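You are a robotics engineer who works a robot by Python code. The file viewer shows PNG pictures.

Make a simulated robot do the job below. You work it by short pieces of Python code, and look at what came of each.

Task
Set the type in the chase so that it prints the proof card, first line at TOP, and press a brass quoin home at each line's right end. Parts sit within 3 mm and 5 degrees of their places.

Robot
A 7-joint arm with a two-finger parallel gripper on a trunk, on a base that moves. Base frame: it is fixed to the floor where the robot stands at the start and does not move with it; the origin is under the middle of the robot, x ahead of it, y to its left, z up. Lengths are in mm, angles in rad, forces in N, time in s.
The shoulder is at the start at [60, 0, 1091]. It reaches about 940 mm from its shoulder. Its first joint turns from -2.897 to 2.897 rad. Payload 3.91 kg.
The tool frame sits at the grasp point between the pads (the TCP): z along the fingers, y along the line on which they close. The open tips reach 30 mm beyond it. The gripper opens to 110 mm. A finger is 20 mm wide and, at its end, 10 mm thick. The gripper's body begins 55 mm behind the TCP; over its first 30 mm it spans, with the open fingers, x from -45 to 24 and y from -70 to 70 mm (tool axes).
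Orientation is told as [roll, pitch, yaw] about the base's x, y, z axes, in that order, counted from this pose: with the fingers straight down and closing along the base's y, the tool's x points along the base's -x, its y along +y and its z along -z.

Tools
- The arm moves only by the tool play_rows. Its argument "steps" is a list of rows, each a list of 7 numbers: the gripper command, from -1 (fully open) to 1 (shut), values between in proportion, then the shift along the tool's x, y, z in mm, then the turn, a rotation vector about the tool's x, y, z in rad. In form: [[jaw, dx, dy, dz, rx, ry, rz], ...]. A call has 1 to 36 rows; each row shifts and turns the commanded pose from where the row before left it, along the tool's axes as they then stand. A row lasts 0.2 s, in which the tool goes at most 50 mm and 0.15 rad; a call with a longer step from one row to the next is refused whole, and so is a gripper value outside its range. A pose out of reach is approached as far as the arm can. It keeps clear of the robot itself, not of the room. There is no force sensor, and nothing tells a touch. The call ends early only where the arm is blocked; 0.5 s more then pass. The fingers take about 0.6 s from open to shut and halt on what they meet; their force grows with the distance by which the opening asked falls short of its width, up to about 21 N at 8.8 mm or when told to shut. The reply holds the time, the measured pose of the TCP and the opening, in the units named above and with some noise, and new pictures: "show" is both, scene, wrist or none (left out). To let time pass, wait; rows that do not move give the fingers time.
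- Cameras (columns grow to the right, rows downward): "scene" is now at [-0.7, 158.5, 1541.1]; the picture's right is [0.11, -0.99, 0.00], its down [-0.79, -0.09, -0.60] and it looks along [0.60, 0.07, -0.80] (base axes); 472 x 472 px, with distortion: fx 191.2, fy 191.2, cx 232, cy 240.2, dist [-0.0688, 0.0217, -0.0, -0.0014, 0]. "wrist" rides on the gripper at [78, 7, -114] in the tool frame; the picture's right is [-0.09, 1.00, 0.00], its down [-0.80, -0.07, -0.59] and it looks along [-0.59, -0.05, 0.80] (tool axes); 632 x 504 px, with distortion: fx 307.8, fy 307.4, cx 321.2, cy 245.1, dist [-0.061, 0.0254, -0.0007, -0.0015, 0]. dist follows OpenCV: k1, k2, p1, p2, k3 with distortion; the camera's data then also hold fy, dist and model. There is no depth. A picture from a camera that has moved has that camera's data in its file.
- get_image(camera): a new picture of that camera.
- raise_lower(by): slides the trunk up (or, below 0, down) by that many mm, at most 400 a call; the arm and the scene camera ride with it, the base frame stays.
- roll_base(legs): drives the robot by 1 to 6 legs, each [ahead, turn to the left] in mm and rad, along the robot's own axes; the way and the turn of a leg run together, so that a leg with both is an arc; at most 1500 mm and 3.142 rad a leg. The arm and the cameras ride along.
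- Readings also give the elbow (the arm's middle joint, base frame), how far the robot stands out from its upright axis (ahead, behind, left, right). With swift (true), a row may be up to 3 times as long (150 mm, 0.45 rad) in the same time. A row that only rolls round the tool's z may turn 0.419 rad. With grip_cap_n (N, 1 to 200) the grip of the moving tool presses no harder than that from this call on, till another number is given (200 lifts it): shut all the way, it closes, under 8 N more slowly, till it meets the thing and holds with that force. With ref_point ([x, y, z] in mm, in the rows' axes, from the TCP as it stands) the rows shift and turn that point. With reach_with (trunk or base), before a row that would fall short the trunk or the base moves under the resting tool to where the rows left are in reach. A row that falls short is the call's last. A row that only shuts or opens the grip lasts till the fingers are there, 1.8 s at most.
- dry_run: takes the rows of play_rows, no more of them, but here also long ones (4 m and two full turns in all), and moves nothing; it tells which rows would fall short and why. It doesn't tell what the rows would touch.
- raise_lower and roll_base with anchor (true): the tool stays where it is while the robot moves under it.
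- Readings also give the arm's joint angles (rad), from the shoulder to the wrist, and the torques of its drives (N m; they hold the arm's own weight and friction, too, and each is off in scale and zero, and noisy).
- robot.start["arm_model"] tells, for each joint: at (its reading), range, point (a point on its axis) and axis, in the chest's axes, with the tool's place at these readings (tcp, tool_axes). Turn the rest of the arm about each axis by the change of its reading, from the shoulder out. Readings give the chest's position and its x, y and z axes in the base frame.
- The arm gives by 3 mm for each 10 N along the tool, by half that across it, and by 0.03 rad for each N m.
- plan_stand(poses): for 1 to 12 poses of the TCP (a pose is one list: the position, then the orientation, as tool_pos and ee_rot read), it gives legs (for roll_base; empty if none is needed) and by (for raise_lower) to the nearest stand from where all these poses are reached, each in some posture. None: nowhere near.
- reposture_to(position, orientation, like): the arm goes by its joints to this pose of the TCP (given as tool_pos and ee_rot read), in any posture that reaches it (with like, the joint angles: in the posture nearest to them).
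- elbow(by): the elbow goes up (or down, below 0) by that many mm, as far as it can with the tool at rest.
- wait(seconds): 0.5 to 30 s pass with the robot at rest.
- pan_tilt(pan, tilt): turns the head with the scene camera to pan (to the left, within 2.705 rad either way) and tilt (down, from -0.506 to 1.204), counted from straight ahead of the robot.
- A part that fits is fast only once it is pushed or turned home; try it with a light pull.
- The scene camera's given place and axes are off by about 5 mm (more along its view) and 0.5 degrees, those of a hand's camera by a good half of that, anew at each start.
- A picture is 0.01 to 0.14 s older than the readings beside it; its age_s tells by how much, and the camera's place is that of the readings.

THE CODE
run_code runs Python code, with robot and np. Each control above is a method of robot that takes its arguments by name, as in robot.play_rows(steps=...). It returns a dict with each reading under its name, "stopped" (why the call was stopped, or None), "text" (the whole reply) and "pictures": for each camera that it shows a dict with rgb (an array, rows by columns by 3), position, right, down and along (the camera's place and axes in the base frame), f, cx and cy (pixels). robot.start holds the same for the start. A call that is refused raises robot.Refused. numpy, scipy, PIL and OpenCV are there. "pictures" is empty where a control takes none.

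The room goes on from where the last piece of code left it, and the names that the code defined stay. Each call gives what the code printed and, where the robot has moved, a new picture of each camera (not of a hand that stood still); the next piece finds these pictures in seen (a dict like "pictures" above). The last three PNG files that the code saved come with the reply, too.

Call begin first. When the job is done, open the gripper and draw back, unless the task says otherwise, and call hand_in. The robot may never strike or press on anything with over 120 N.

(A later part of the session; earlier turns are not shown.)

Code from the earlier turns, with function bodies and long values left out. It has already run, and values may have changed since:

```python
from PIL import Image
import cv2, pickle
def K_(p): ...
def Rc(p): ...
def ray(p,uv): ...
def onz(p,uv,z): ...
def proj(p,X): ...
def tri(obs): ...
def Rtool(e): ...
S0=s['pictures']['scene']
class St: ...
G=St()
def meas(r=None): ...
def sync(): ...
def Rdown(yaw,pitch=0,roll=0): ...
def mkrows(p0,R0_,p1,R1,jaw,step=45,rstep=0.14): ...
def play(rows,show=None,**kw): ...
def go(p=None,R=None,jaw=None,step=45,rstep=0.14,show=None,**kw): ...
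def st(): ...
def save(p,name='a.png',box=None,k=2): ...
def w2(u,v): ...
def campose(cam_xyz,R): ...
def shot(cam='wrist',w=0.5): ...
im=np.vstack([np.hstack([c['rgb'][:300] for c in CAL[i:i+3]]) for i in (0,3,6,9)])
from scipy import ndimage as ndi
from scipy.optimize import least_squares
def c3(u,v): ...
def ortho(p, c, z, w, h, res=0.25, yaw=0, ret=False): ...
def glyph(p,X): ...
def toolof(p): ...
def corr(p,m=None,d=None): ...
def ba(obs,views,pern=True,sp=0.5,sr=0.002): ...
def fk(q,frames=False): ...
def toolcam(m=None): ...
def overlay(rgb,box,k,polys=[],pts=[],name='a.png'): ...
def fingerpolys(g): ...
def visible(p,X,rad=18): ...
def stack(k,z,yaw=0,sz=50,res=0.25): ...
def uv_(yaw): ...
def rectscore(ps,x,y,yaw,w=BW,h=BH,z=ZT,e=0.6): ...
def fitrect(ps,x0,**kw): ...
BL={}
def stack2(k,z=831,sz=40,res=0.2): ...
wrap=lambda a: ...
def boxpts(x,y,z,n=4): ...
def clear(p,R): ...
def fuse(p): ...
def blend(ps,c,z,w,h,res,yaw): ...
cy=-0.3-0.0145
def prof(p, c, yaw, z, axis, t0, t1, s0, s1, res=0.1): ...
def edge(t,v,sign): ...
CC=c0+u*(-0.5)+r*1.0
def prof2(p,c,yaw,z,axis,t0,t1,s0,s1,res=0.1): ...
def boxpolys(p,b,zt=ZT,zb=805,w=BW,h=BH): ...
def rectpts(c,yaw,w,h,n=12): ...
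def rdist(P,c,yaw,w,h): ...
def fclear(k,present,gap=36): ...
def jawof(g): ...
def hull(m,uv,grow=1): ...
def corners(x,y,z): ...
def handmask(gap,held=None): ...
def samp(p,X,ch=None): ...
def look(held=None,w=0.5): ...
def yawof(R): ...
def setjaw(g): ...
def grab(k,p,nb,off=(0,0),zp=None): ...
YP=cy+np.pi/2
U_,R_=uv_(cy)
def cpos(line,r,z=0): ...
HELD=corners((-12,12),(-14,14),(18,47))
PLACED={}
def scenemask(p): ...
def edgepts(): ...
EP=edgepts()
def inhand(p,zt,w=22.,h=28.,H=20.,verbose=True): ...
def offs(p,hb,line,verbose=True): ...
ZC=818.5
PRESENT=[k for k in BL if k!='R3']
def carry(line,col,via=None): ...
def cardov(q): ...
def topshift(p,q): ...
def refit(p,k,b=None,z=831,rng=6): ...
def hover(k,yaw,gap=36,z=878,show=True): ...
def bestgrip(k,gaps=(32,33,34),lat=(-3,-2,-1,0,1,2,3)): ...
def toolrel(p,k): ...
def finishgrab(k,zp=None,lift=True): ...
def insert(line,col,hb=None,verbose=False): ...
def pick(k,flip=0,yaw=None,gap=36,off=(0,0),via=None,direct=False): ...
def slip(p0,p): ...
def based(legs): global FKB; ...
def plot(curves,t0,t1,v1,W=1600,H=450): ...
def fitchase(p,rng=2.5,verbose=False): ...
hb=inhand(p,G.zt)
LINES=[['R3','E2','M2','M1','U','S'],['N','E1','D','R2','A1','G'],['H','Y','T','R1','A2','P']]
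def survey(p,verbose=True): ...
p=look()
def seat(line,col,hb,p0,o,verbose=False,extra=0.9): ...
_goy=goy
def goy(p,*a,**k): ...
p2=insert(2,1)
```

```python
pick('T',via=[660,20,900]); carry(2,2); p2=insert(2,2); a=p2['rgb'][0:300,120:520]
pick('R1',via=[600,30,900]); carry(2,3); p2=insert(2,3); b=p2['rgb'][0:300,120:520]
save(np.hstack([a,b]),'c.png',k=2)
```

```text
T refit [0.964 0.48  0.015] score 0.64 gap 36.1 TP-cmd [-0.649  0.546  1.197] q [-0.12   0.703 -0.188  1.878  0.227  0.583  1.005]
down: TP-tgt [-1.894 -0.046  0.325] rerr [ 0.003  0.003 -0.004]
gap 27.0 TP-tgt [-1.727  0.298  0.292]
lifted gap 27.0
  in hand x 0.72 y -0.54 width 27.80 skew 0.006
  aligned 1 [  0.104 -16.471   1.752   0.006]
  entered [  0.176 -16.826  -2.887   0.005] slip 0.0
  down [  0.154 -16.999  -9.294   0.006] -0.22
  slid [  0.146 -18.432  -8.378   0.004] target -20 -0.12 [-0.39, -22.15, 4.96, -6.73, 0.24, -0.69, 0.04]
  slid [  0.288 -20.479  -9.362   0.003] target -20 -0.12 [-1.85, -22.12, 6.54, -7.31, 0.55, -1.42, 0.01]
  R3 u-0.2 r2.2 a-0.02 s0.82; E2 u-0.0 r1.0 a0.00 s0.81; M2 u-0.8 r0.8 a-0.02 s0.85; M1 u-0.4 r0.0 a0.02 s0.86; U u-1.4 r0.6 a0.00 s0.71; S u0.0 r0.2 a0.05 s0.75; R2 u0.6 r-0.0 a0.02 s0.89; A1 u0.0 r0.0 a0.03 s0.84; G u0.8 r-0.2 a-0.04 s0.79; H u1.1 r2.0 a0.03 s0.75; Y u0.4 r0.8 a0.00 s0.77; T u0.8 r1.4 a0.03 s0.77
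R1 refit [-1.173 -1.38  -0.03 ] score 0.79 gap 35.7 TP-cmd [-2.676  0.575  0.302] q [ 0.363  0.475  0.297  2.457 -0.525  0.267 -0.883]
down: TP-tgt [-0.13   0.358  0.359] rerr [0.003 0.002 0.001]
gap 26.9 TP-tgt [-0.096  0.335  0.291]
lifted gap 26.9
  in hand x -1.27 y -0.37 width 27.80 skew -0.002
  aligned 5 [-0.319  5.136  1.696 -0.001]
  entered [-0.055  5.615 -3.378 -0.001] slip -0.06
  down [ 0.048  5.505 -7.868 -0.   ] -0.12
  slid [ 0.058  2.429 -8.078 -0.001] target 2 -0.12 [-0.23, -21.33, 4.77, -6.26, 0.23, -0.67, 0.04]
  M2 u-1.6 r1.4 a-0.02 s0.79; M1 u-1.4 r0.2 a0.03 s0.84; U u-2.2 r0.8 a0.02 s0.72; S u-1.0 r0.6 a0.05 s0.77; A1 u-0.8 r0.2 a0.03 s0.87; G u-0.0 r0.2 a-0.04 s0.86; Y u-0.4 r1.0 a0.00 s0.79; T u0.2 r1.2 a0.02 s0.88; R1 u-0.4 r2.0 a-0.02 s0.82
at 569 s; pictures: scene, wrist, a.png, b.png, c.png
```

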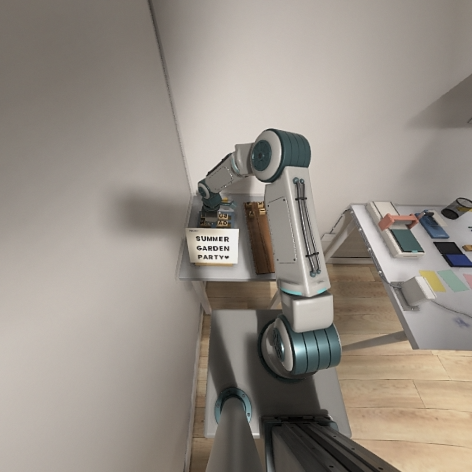

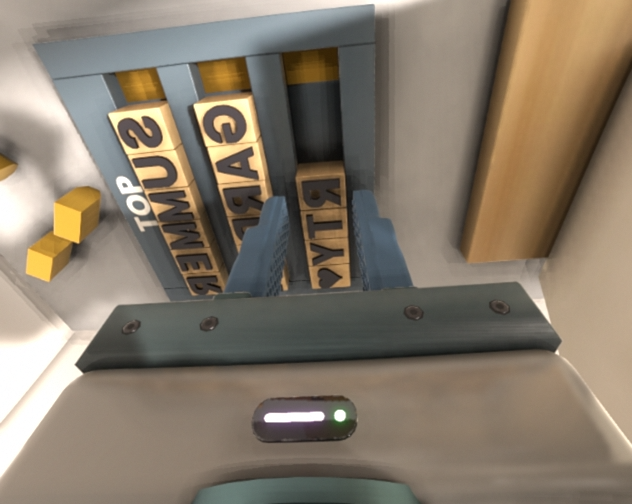

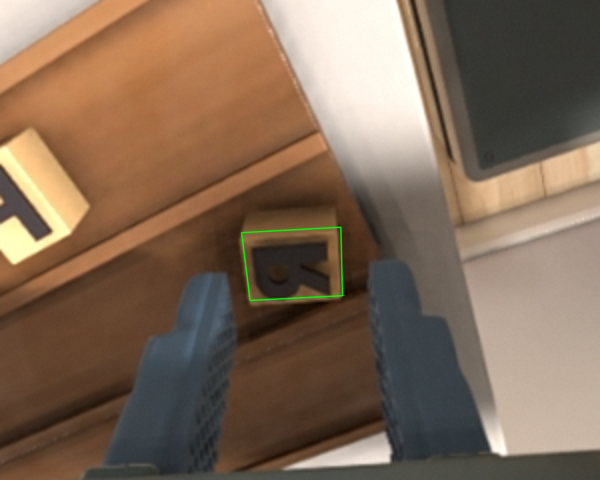

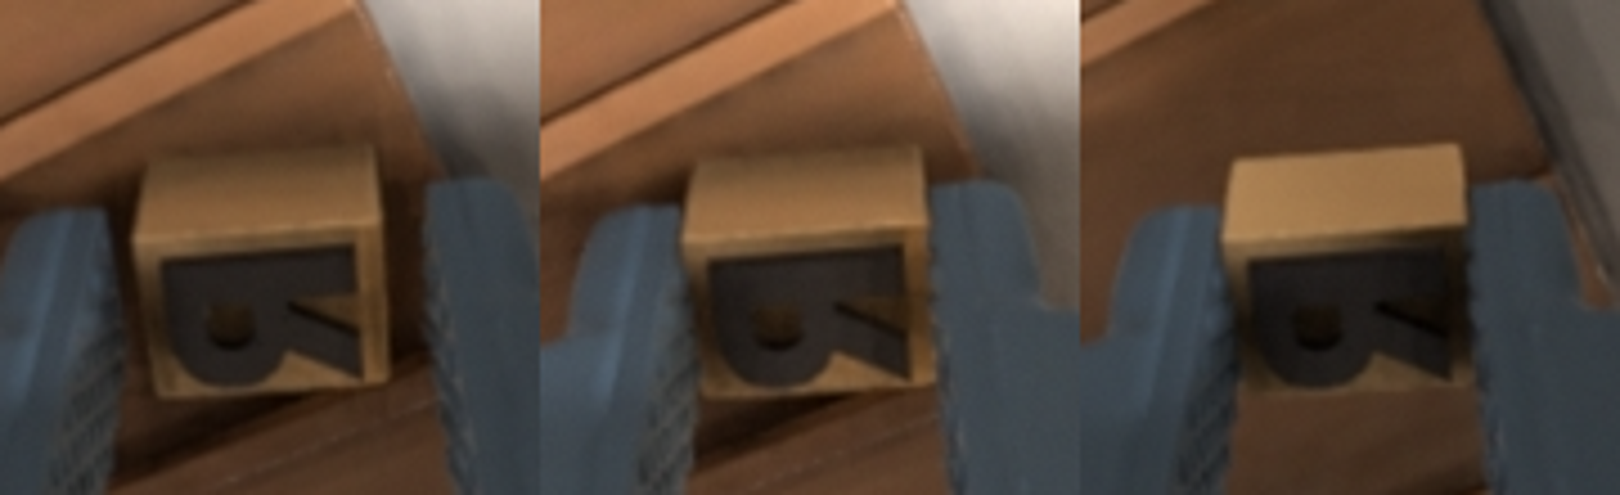

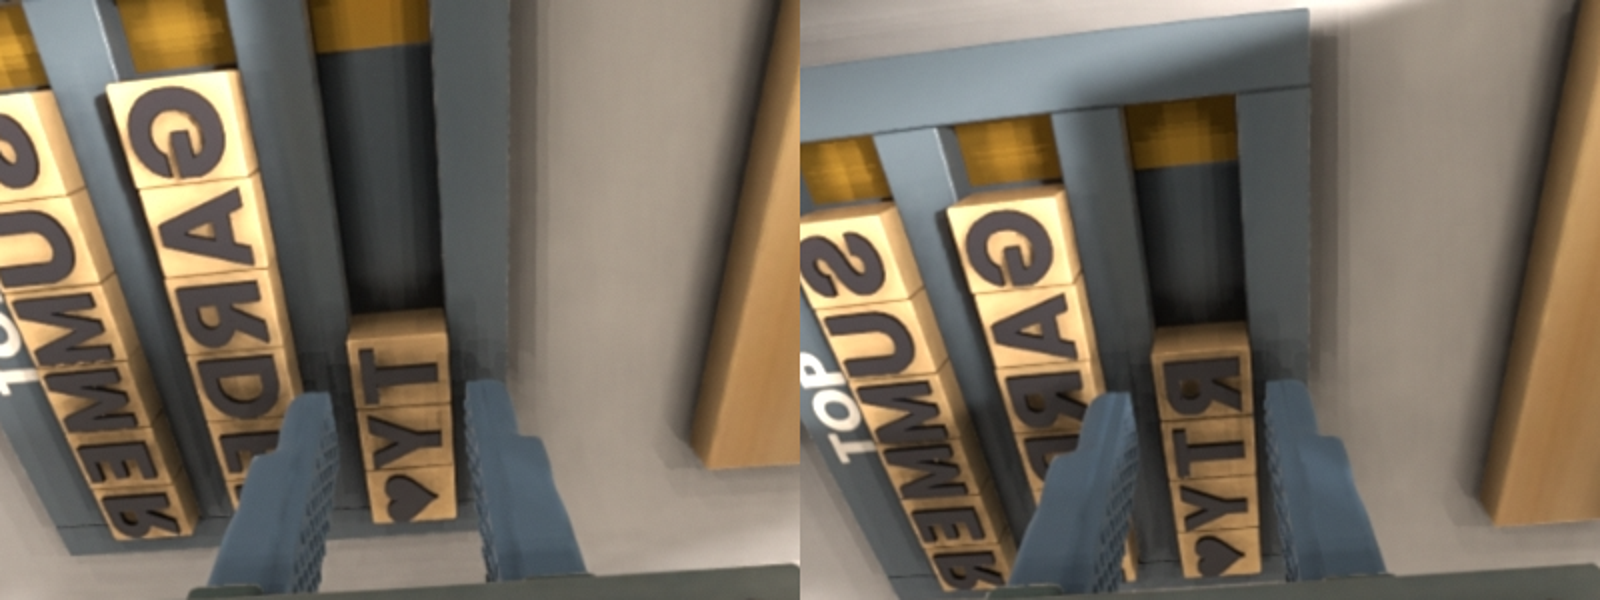

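```python
pick('A2',via=[720,50,900]); carry(2,4); p2=insert(2,4); save(p2,'c.png',(20,0,520,300),2.5)
goy([*G.p[:2],900]); goy([720,110,920]); goy([620,30,950],0.0)
based([[100,0]]); st()
```

```text
A2 refit [1.572 1.33  0.   ] score 0.84 gap 36.1 TP-cmd [-0.187  0.47   0.477] q [ 0.18   0.969  0.456  1.395 -0.487  0.89  -1.086]
down: TP-tgt [-0.845 -0.609  0.378] rerr [-0.002  0.001 -0.001]
gap 27.2 TP-tgt [-1.012 -0.943 -0.206]
lifted gap 27.2
  in hand x 0.46 y -0.38 width 27.69 skew 0.004
  aligned 1 [ 0.239 27.623  2.933 -0.003]
  entered [ 0.184 27.263 -2.946 -0.003] slip -0.1
  down [ 0.133 27.783 -8.392 -0.003] -0.24
  slid [ 0.143 24.355 -9.08  -0.004] target 24 -0.25 [-0.33, -21.13, 4.84, -6.43, 0.24, -0.76, 0.03]
  M2 u-1.0 r1.0 a-0.02 s0.82; M1 u-0.6 r0.2 a0.03 s0.92; U u-1.4 r0.6 a0.02 s0.57; S u-0.4 r0.6 a0.05 s0.79; G u0.6 r0.2 a-0.03 s0.90; T u0.4 r1.0 a0.03 s0.87; R1 u-0.1 r1.8 a-0.03 s0.69; A2 u1.0 r0.2 a0.02 s0.85
None [221.3, 168.6, -0.291] [221.0, 169.4, 1090.4]
t 598.5 pos [714.8  -0.1 949.7] err [0. 0. 0.] rot [0.002, -0.003, -0.003] rerr [0. 0. 0.] gap 33.9 
  q [0.218, 0.508, 0.208, 1.974, -0.154, 0.672, -0.201] tq [0.71, -16.66, 1.39, -6.42, 0.09, -0.12, 0.03] elb [474.9, 52.9, 1407.3]
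at 598 s; pictures: scene, wrist, a.png, b.png, c.png
```

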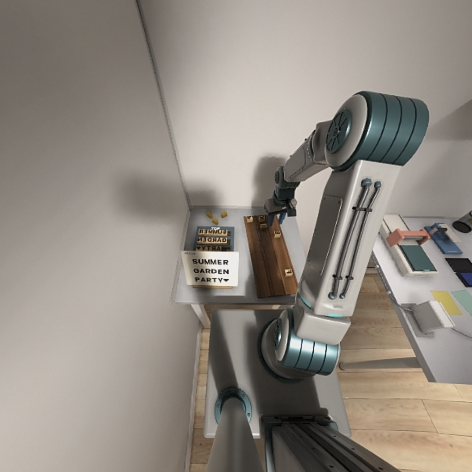

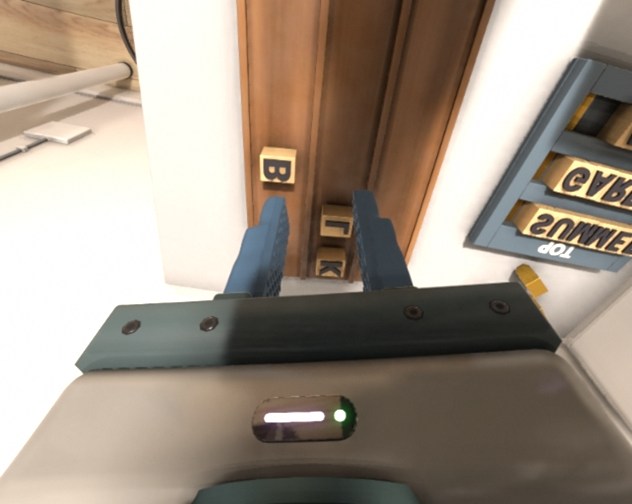

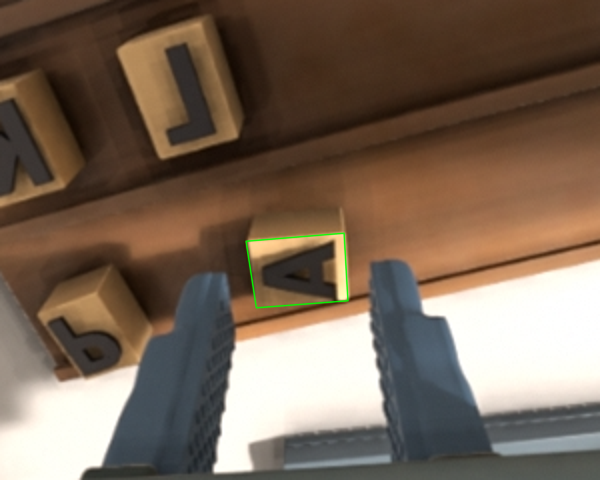

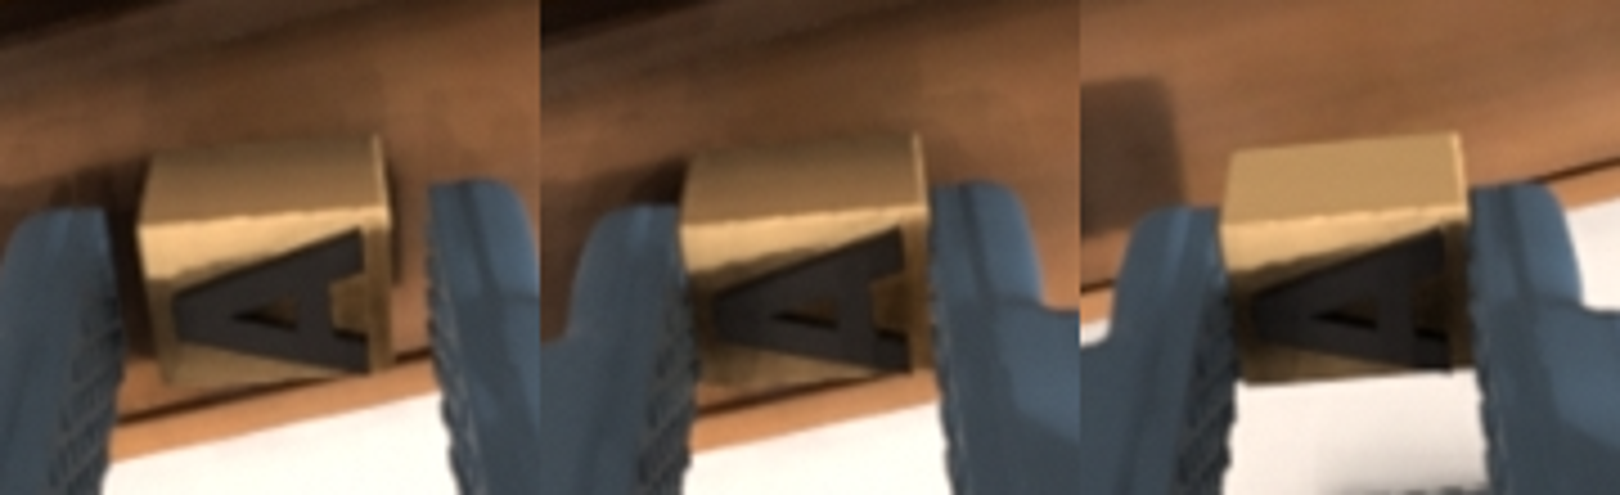

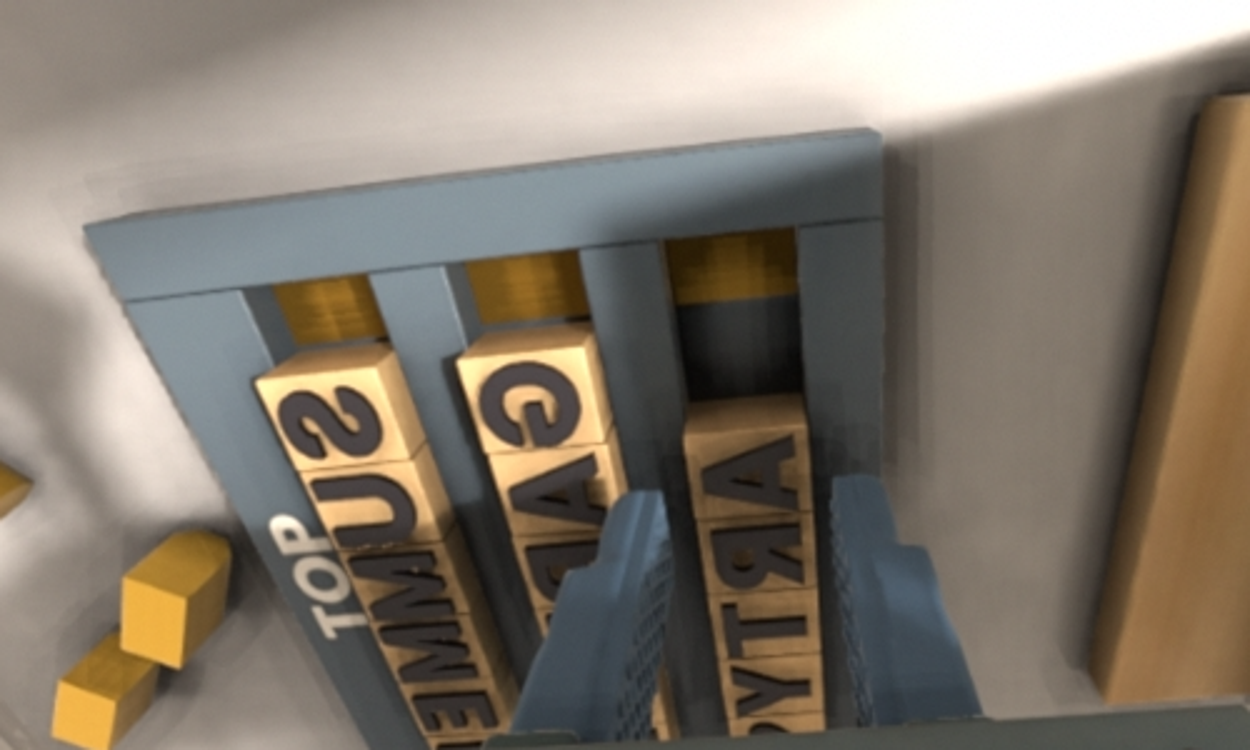

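```python
goy([720,20,900])
pick('P',flip=1,via=[760,30,900])
zg=G.grip[1]['TP'][2]
goy([*G.p[:2],900]); goy([700,25,900]); goy([680,22,900],YP-np.pi); goy([680,22,858],step=12)
p=look(HELD); goy(G.p+[0,0,zg+0.3-p['TP'][2]],step=3); p=look(HELD); print(p['TP'],zg)
setjaw(jawof(36)); robot.wait(seconds=0.5); goy(G.p+[0,0,28],step=9)
BL['P']=np.array([680,22,cy]); PRESENT.append('P')
p=look(); nb,sc=refit(p,'P'); print(nb,sc); BL['P'][:2]=nb[:2]
save(p,'c.png',(120,0,520,300),2.5)
```

```text
P refit [-0.031  1.612 -0.015] score 0.92 gap 36.1 TP-cmd [-1.153  0.939  0.669] q [-0.024  0.859  0.147  1.532 -0.155  0.757  0.033]
down: TP-tgt [-0.632 -0.058  1.273] rerr [ 0.003 -0.004  0.003]
gap 27.1 TP-tgt [-0.691  0.046  0.752]
lifted gap 27.1
[679.401  22.09  851.832] 851.7520382684653
[678.634  23.678  -0.299] 0.7473690509796143
at 618 s; pictures: scene, wrist, a.png, b.png, c.png
```

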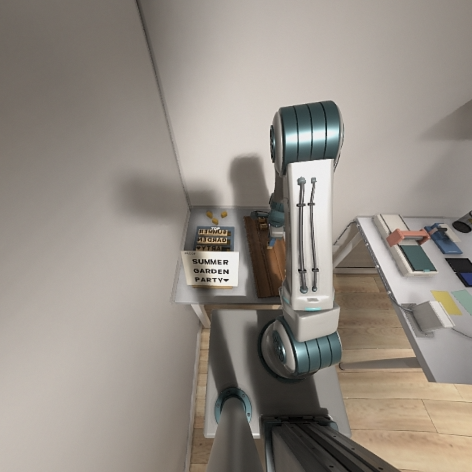

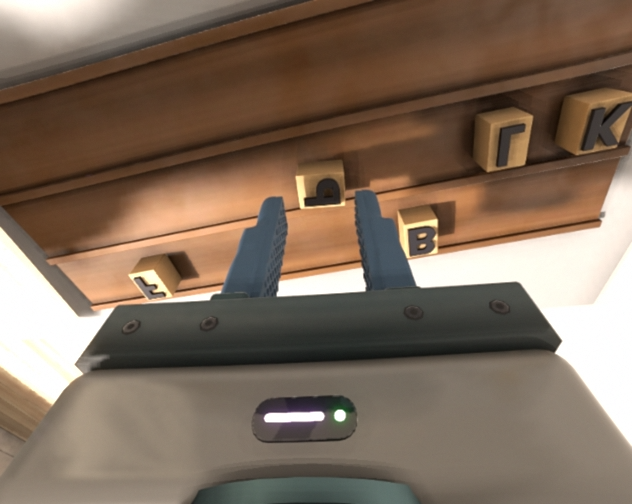

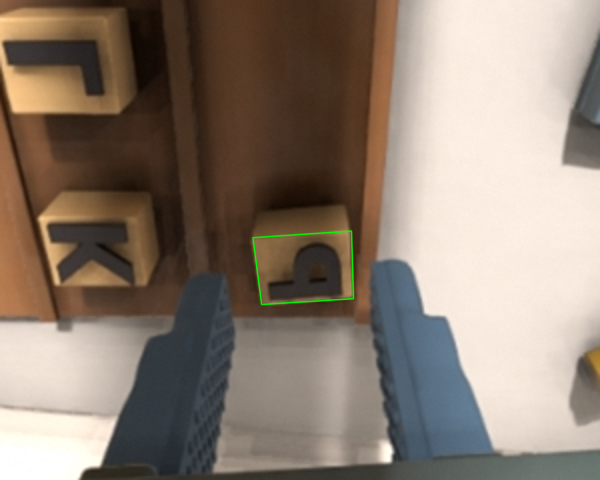

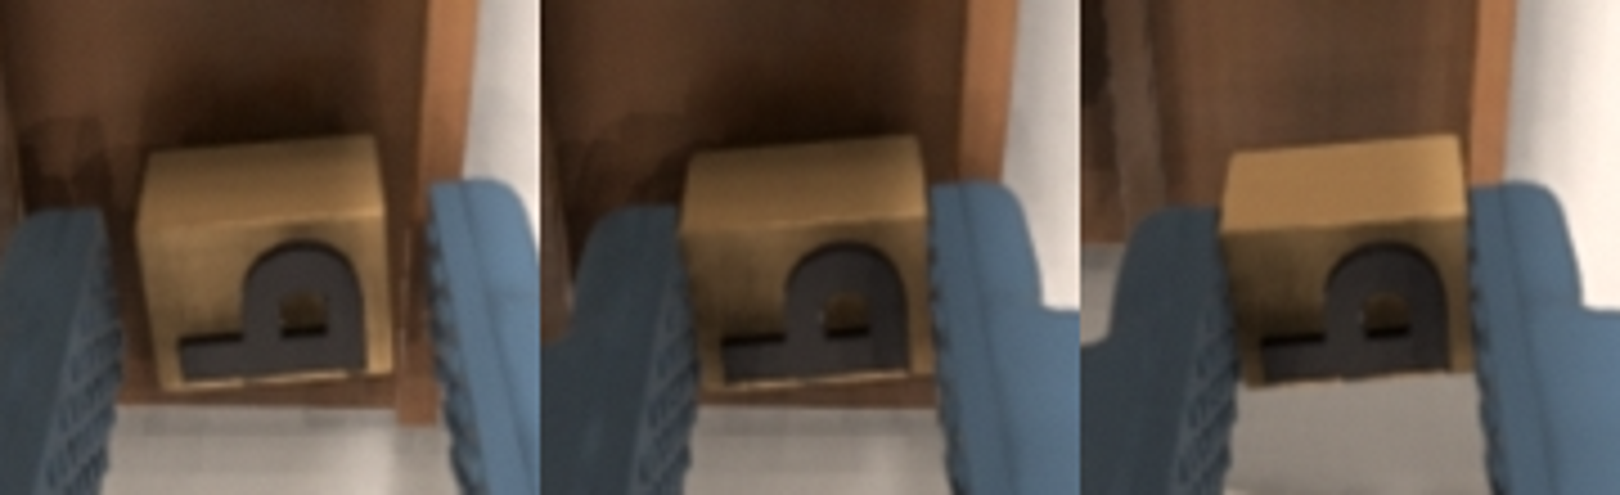

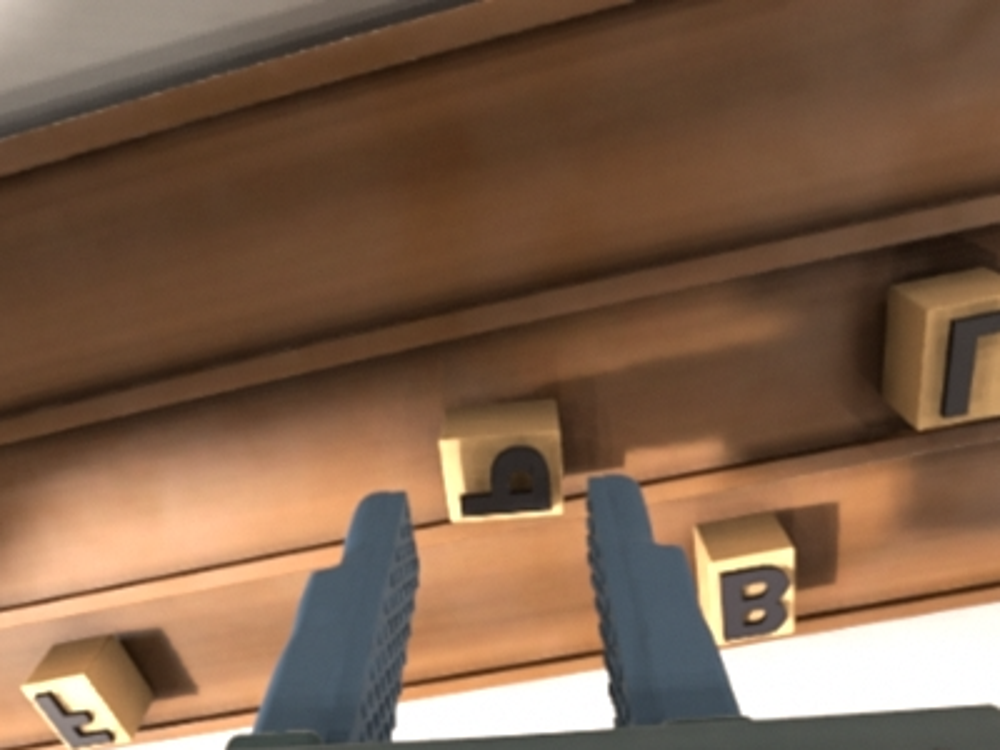

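```python
BL['P'][:2]=[679.2,22.8]
pick('P',via=[680,22,900])
goy([*G.p[:2],900]); goy([720,80,900]); goy(cpos(2,-20,900))
p=look(HELD); hb0=inhand(p,G.zt)
goy(cpos(2,50,890)); goy(cpos(2,50,868),step=10)
p=look(HELD); hb=inhand(p,G.zt); o=offs(p,hb,2)
im=ortho(p,cpos(1,65),ZC-.3,70,170,0.15,cy)
def gp(u,r): return (int(round((r-65)/.15+im.shape[1]/2)),int(round(-u/.15+im.shape[0]/2)))
for l in range(3): cv2.rectangle(im,gp(46-46*l+14.5,30),gp(46-46*l-14.5,75),(0,255,0),1)
save(np.rot90(im),'c.png',k=1.4)
```

```text
P refit [-0.717 -2.714 -0.015] score 0.77 gap 35.9 TP-cmd [-1.347  0.611  0.578] q [ 0.394  0.634  0.443  2.129 -0.564  0.494 -1.066]
Traceback (most recent call last):
  File "code62", line 3, in <module>
    pick('P',via=[680,22,900])
    ~~~~^^^^^^^^^^^^^^^^^^^^^^
  File "code46", line 13, in pick
    if np.linalg.norm(nb[:2]-BL[k][:2])>2.2 or abs(nb[2]-BL[k][2])>0.08 or sc<0.6: raise Exception('block not where expected')
                                                                                   ^^^^^^^^^^^^^^^^^^^^^^^^^^^^^^^^^^^^^^^^^^^
Exception: block not where expected
at 625 s; pictures: scene, wrist, a.png
```

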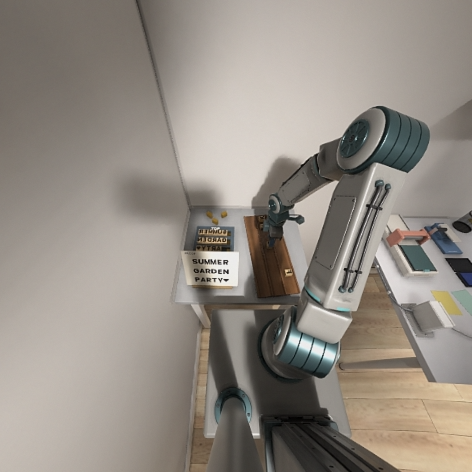

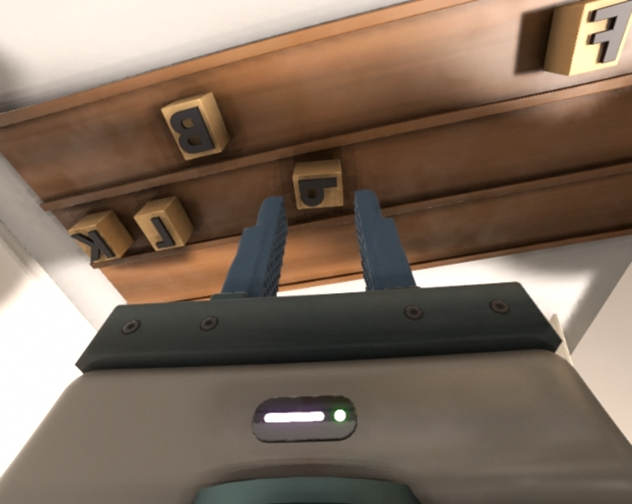

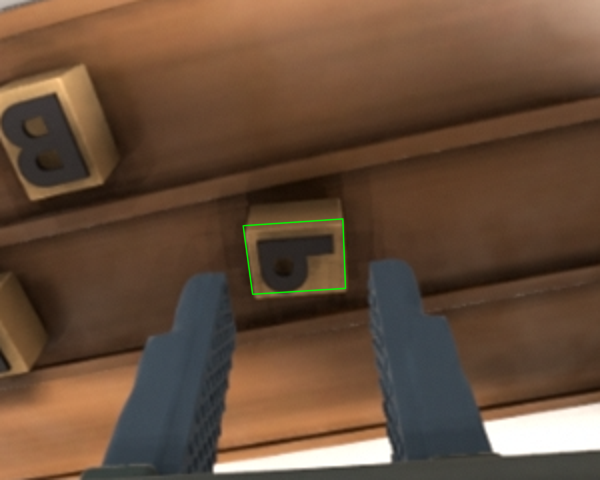

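```python
BL['P'][:2]=[678.6,21.7]
G.flip=0
goy([678.6+1,21.7-.3,866],step=6); p3=finishgrab('P'); assert 26<p3['gap']<28.5
goy([*G.p[:2],900]); goy([720,80,900]); goy(cpos(2,110,880))
p=look(HELD); hb0=inhand(p,G.zt)
goy(cpos(2,50,880)); goy(cpos(2,50,868),step=10)
p=look(HELD); hb=inhand(p,G.zt); o=offs(p,hb,2)
def chaseview(p,name='c.png'):
    im=ortho(p,cpos(1,65),ZC-.3,70,170,0.15,cy)
    gp=lambda u,r:(int(round((r-65)/.15+im.shape[1]/2)),int(round(-u/.15+im.shape[0]/2)))
    for l in range(3): cv2.rectangle(im,gp(46-46*l+14.5,30),gp(46-46*l-14.5,75),(0,255,0),1)
    save(np.ascontiguousarray(np.rot90(im)),name,k=1.4)
chaseview(p)
```

```text
down: TP-cmd [-1.336  0.626  0.565]
gap 27.1
lifted gap 27.1
  in hand x -0.16 y -0.47 width 27.38 skew 0.005
  in hand x 0.31 y -0.38 width 27.68 skew -0.002
  chase fit du,dr,yaw*100 [ 1.021  0.355 -0.004] n 14 ends 12 mad 0.06
  block u -2.14 r 50.56 bottom-rim 7.67 dyaw 0.0002 tilt u,r -0.0005 -0.0010 TP-cmd [-1.571 -0.102  0.729]
at 636 s; pictures: scene, wrist, b.png, c.png
```

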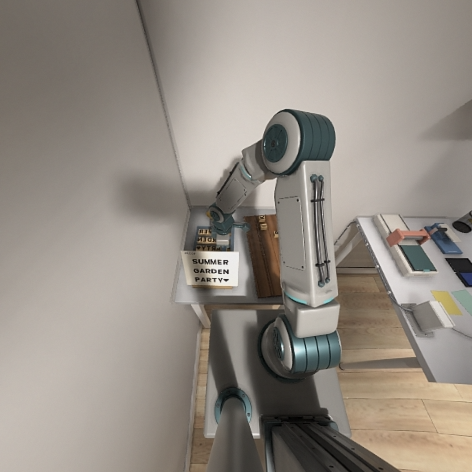

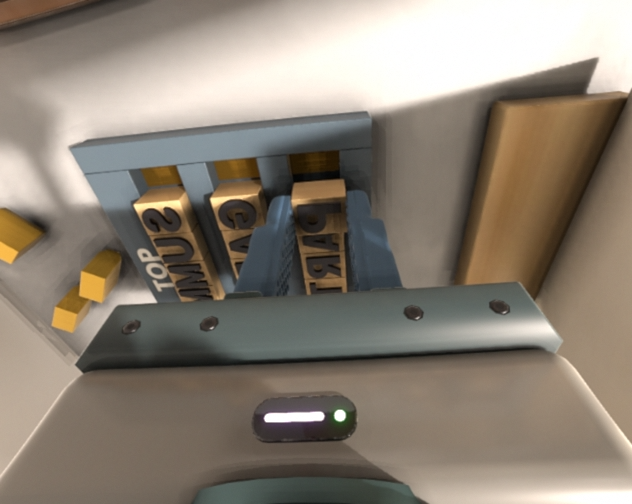

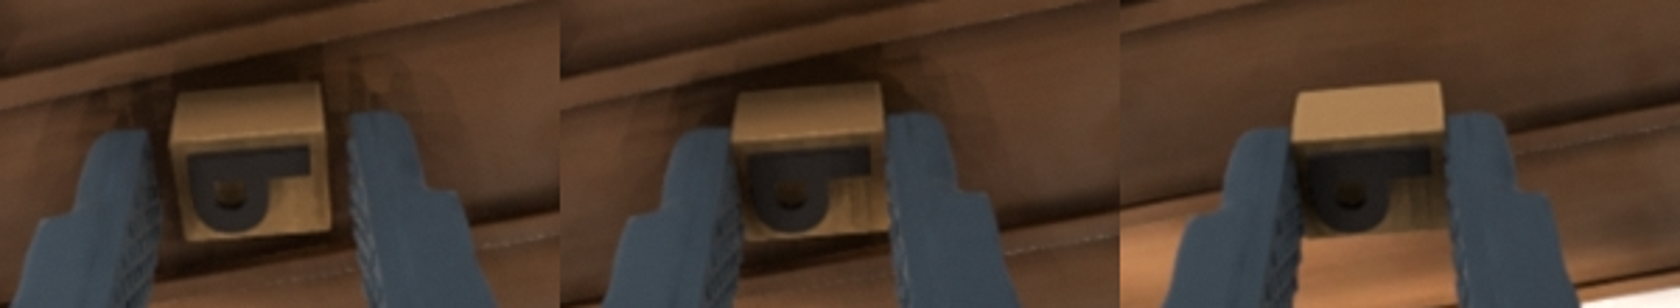

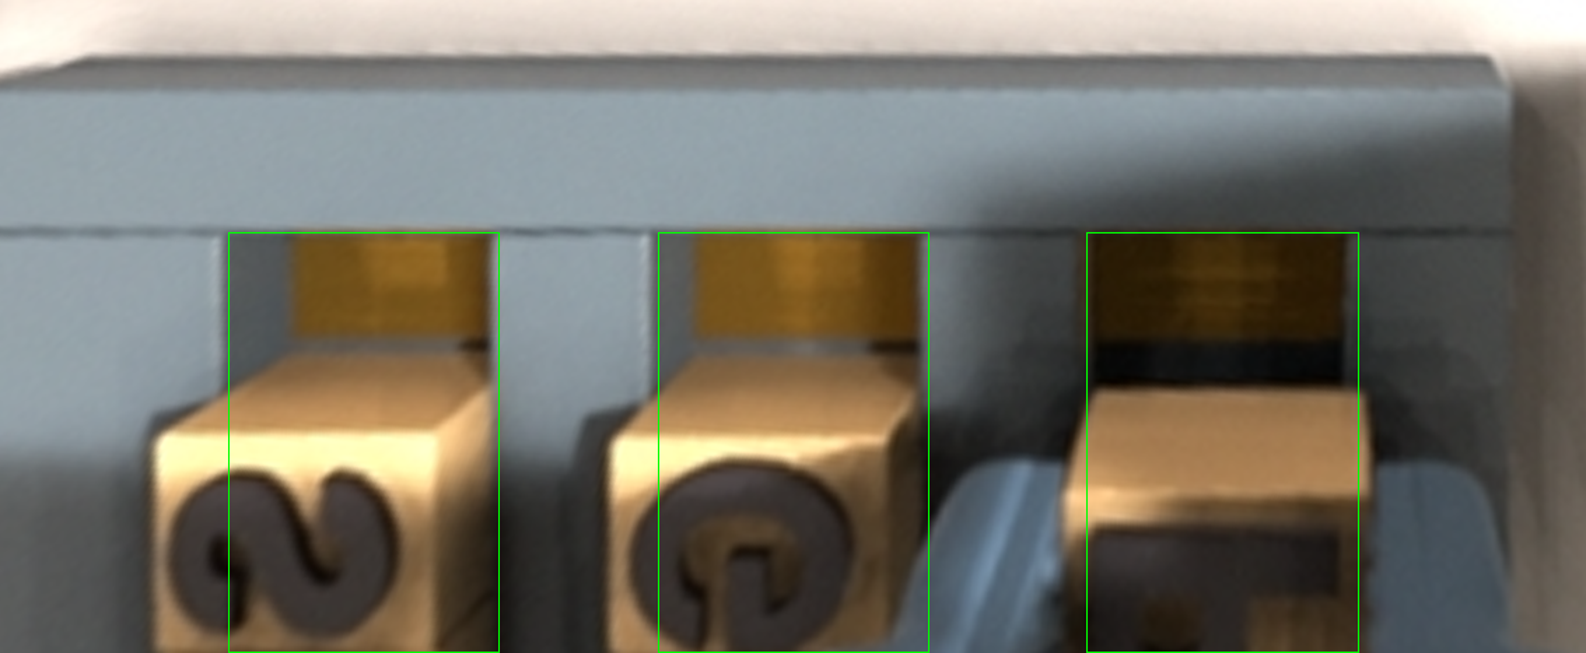

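```python
EP=np.vstack([EP,[(46-46*l+sg*14.5,r,sg,0) for l in range(3) for sg in(1,-1) for r in(65,68,71)]])
o=offs(p,hb,2)
p2=insert(2,5,hb,verbose=False); save(p2,'c.png',(20,0,520,300),2.5)
```

```text
chase fit du,dr,yaw*100 [ 0.815  0.355 -0.009] n 32 ends 12 mad 0.09
  block u -1.93 r 50.56 bottom-rim 7.67 dyaw 0.0002 tilt u,r -0.0005 -0.0010 TP-cmd [-1.571 -0.102  0.729]
  aligned 1 [ 0.306 49.057  1.544 -0.   ]
  entered [ 0.274 49.032 -2.245  0.   ] slip -0.12
  down [ 0.194 49.582 -8.467  0.   ] -0.25
  slid [ 0.235 46.206 -8.72  -0.001] target 46 -0.31 [-0.47, -17.63, 3.85, -5.2, 0.21, -0.74, 0.06]
  M1 u-0.4 r1.0 a0.03 s0.91; U u-1.2 r1.4 a0.02 s0.75; S u-0.0 r0.8 a-0.02 s0.70; R1 u0.2 r2.4 a-0.02 s0.72; A2 u1.4 r1.0 a0.00 s0.92; P u1.0 r1.2 a-0.03 s0.72
at 644 s; pictures: scene, wrist, c.png
```

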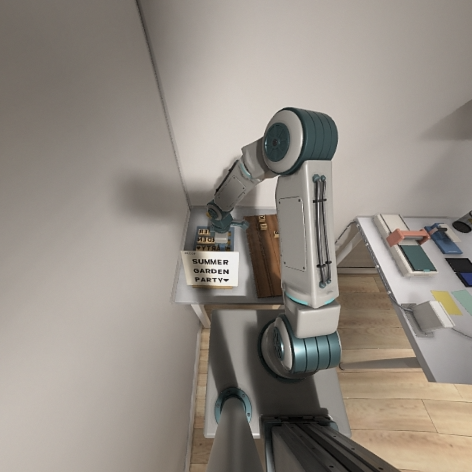

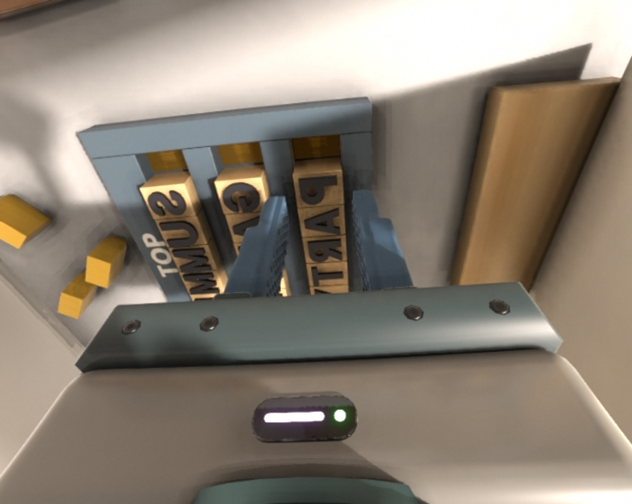

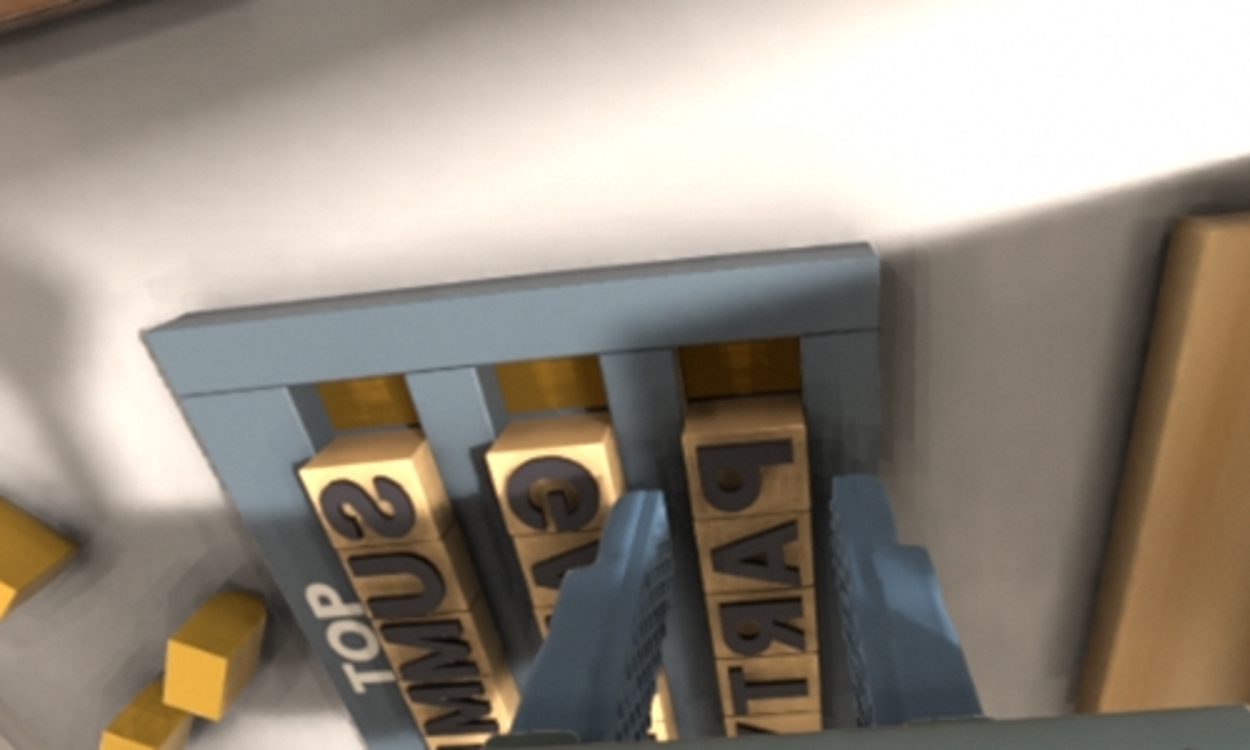

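```python
goy([*G.p[:2],905],jaw=-1.0)
Q=[]
for (x,y,z,yaw) in [(850,215,905,1.25),(865,160,900,1.25),(880,215,905,-0.3),(850,170,900,0.4),(845,250,905,-1.0)]:
    print(clear(np.array([x,y,z]),Rdown(yaw)))
    if abs(yaw-G.yaw)>.1: goy([820,190,910],minc=0); goy([820,190,910],yaw,minc=0)
    goy([x,y,z],yaw,minc=0); Q.append(look())
save(np.vstack([np.hstack([c['rgb'][:300] for c in (Q+Q)[i:i+2]]) for i in (0,2,4)]),k=1.4)
S2=shot('scene',0); save(S2,'b.png',(130,60,330,260),5)
```

```text
[ 68.646 104.168 166.12 ]
[ 37.986 152.238 197.935]
[ 55.865  81.231 160.192]
[ 42.861 117.451 149.651]
[ 71.46   33.949 127.612]
at 661 s; pictures: scene, wrist, a.png, b.png
```

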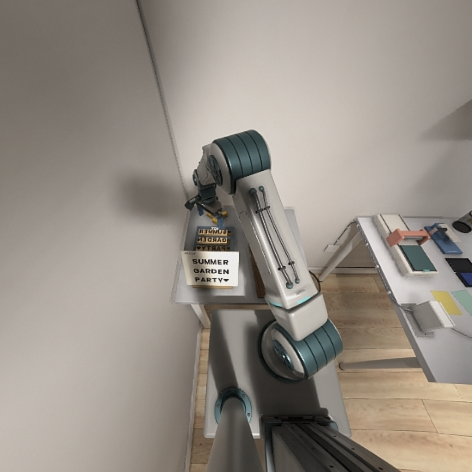

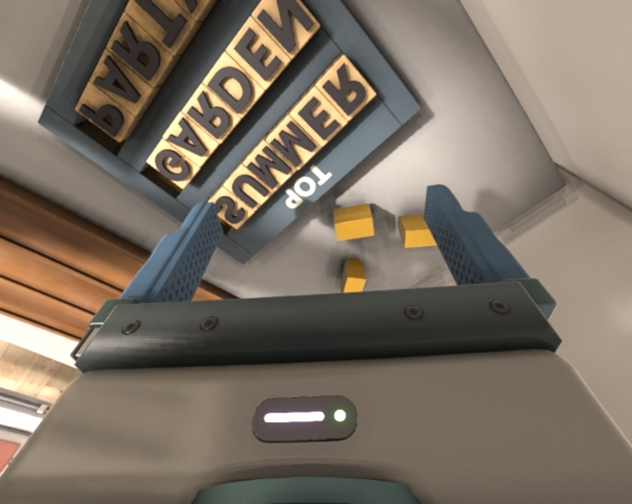

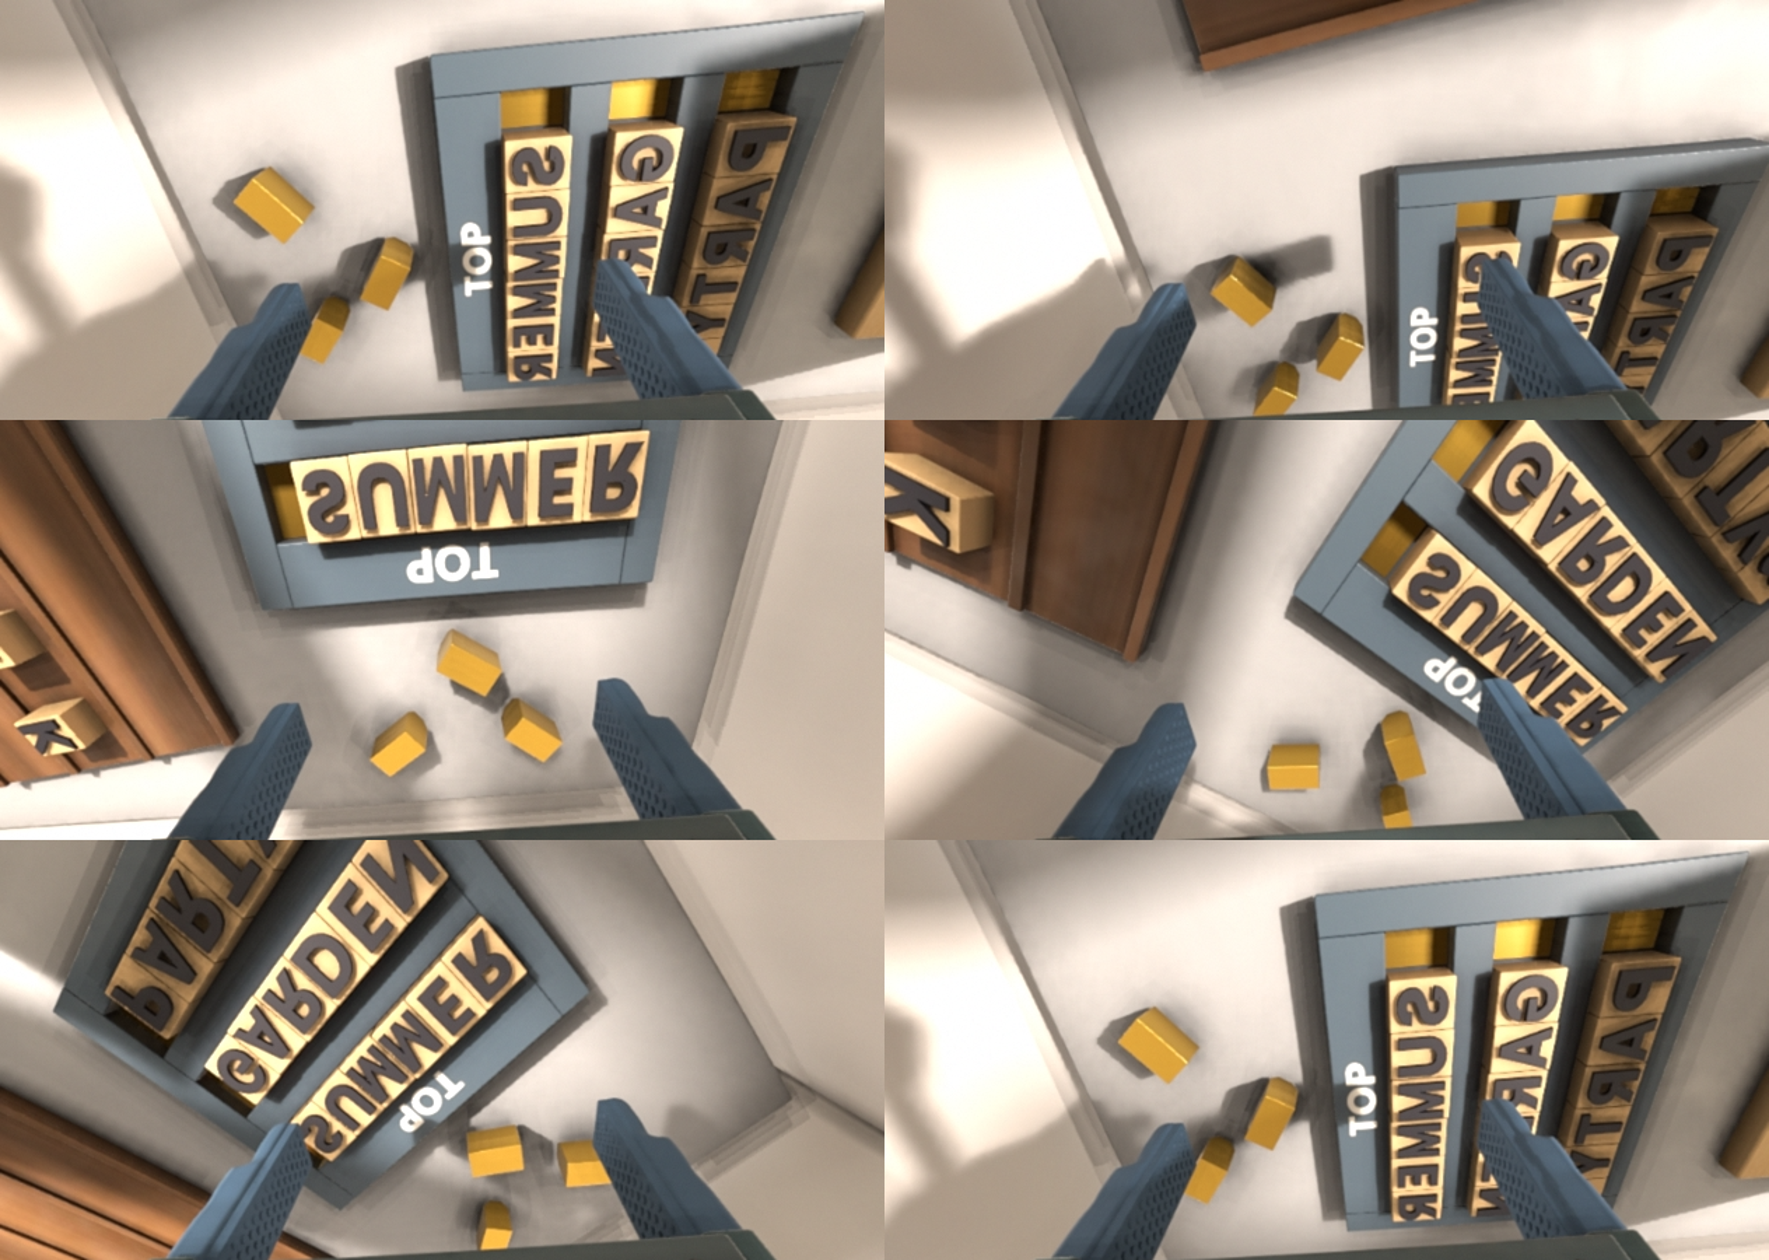

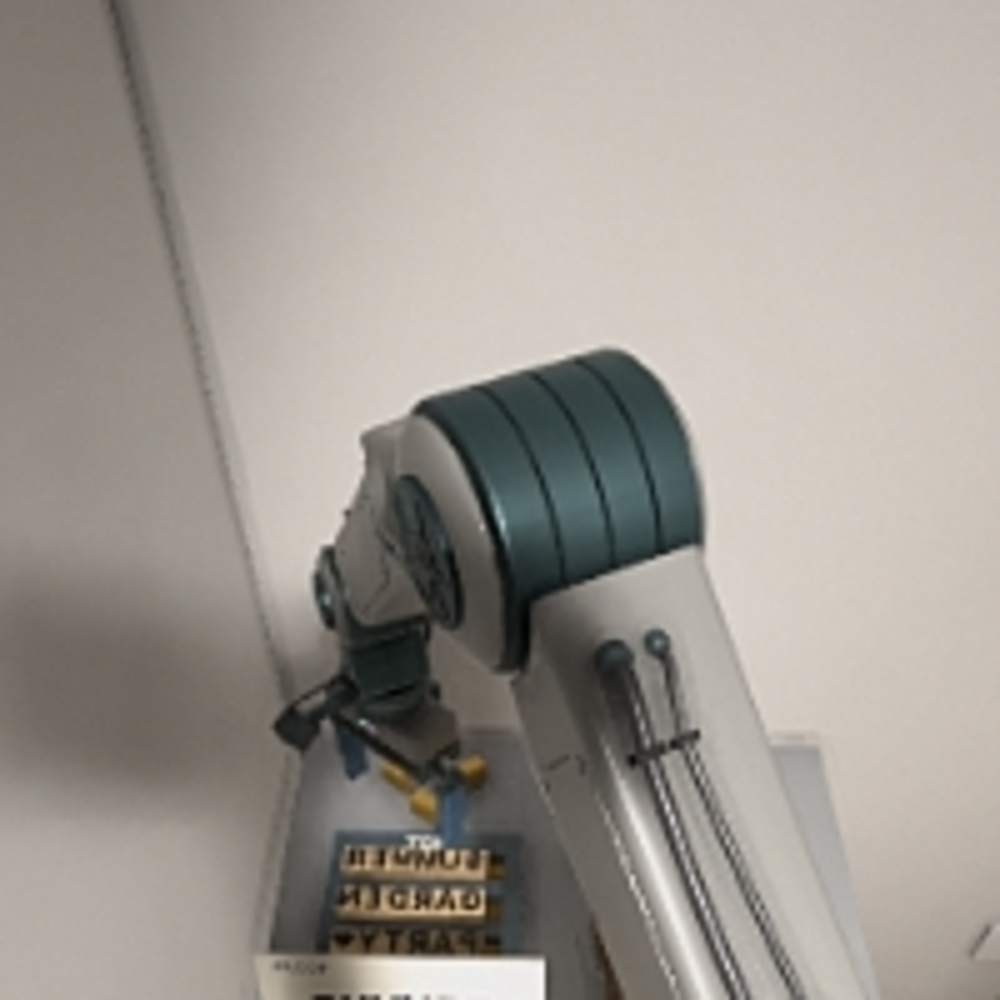

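```python
def vline(obs):
    A=[];b=[]
    for p,uv in obs:
        d=ray(p,uv)[0];n=np.array([-d[1],d[0]]);n/=np.linalg.norm(n);A.append(n);b.append(n@p['position'][:2])
    x=np.linalg.lstsq(np.array(A),np.array(b),rcond=None)[0];return x,np.array(A)@x-b
def s2(u,v): return (130+(u+.5)/5-.5,60+(v+.5)/5-.5)
x,e=vline([(Q[4],(560,165)),(Q[4],(628,205)),(S2,s2(112,10)),(S2,s2(270,640)),(S0,(217,5)),(S0,(224,170))]);print(x,e,'far',x@[.955,-.297],'left',x@[.297,.955])
t=onz(Q[4],[(565,187),(505,247),(462,3)],800);print(t,t[:,:2]@[.955,-.297],t[:,:2]@[.297,.955])
ims=[blend(Q,[915,205],z,130,100,0.25,cy) for z in (822,825,828,831,834,837)]
save(np.vstack([np.hstack(ims[:3]),np.hstack(ims[3:])]),k=1.1)
save(np.hstack([np.array(Image.fromarray(Q[4]['rgb']).crop((320,190,460,300)).resize((840,660),Image.BICUBIC)),np.array(Image.fromarray(Q[2]['rgb']).crop((260,140,410,258)).resize((840,660),Image.BICUBIC))]),'b.png',k=1)
```

```text
[1085.703  333.139] [-3.29  -3.845  2.311  3.426 -0.481  1.889] far 937.9037939070982 left 640.6017497272928
[[1024.507  322.61   800.   ]
 [1027.218  257.107  800.   ]
 [ 871.566  370.784  800.   ]] [882.589 904.633 722.223] [612.371 550.621 612.954]
at 661 s; pictures: a.png, b.png
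```

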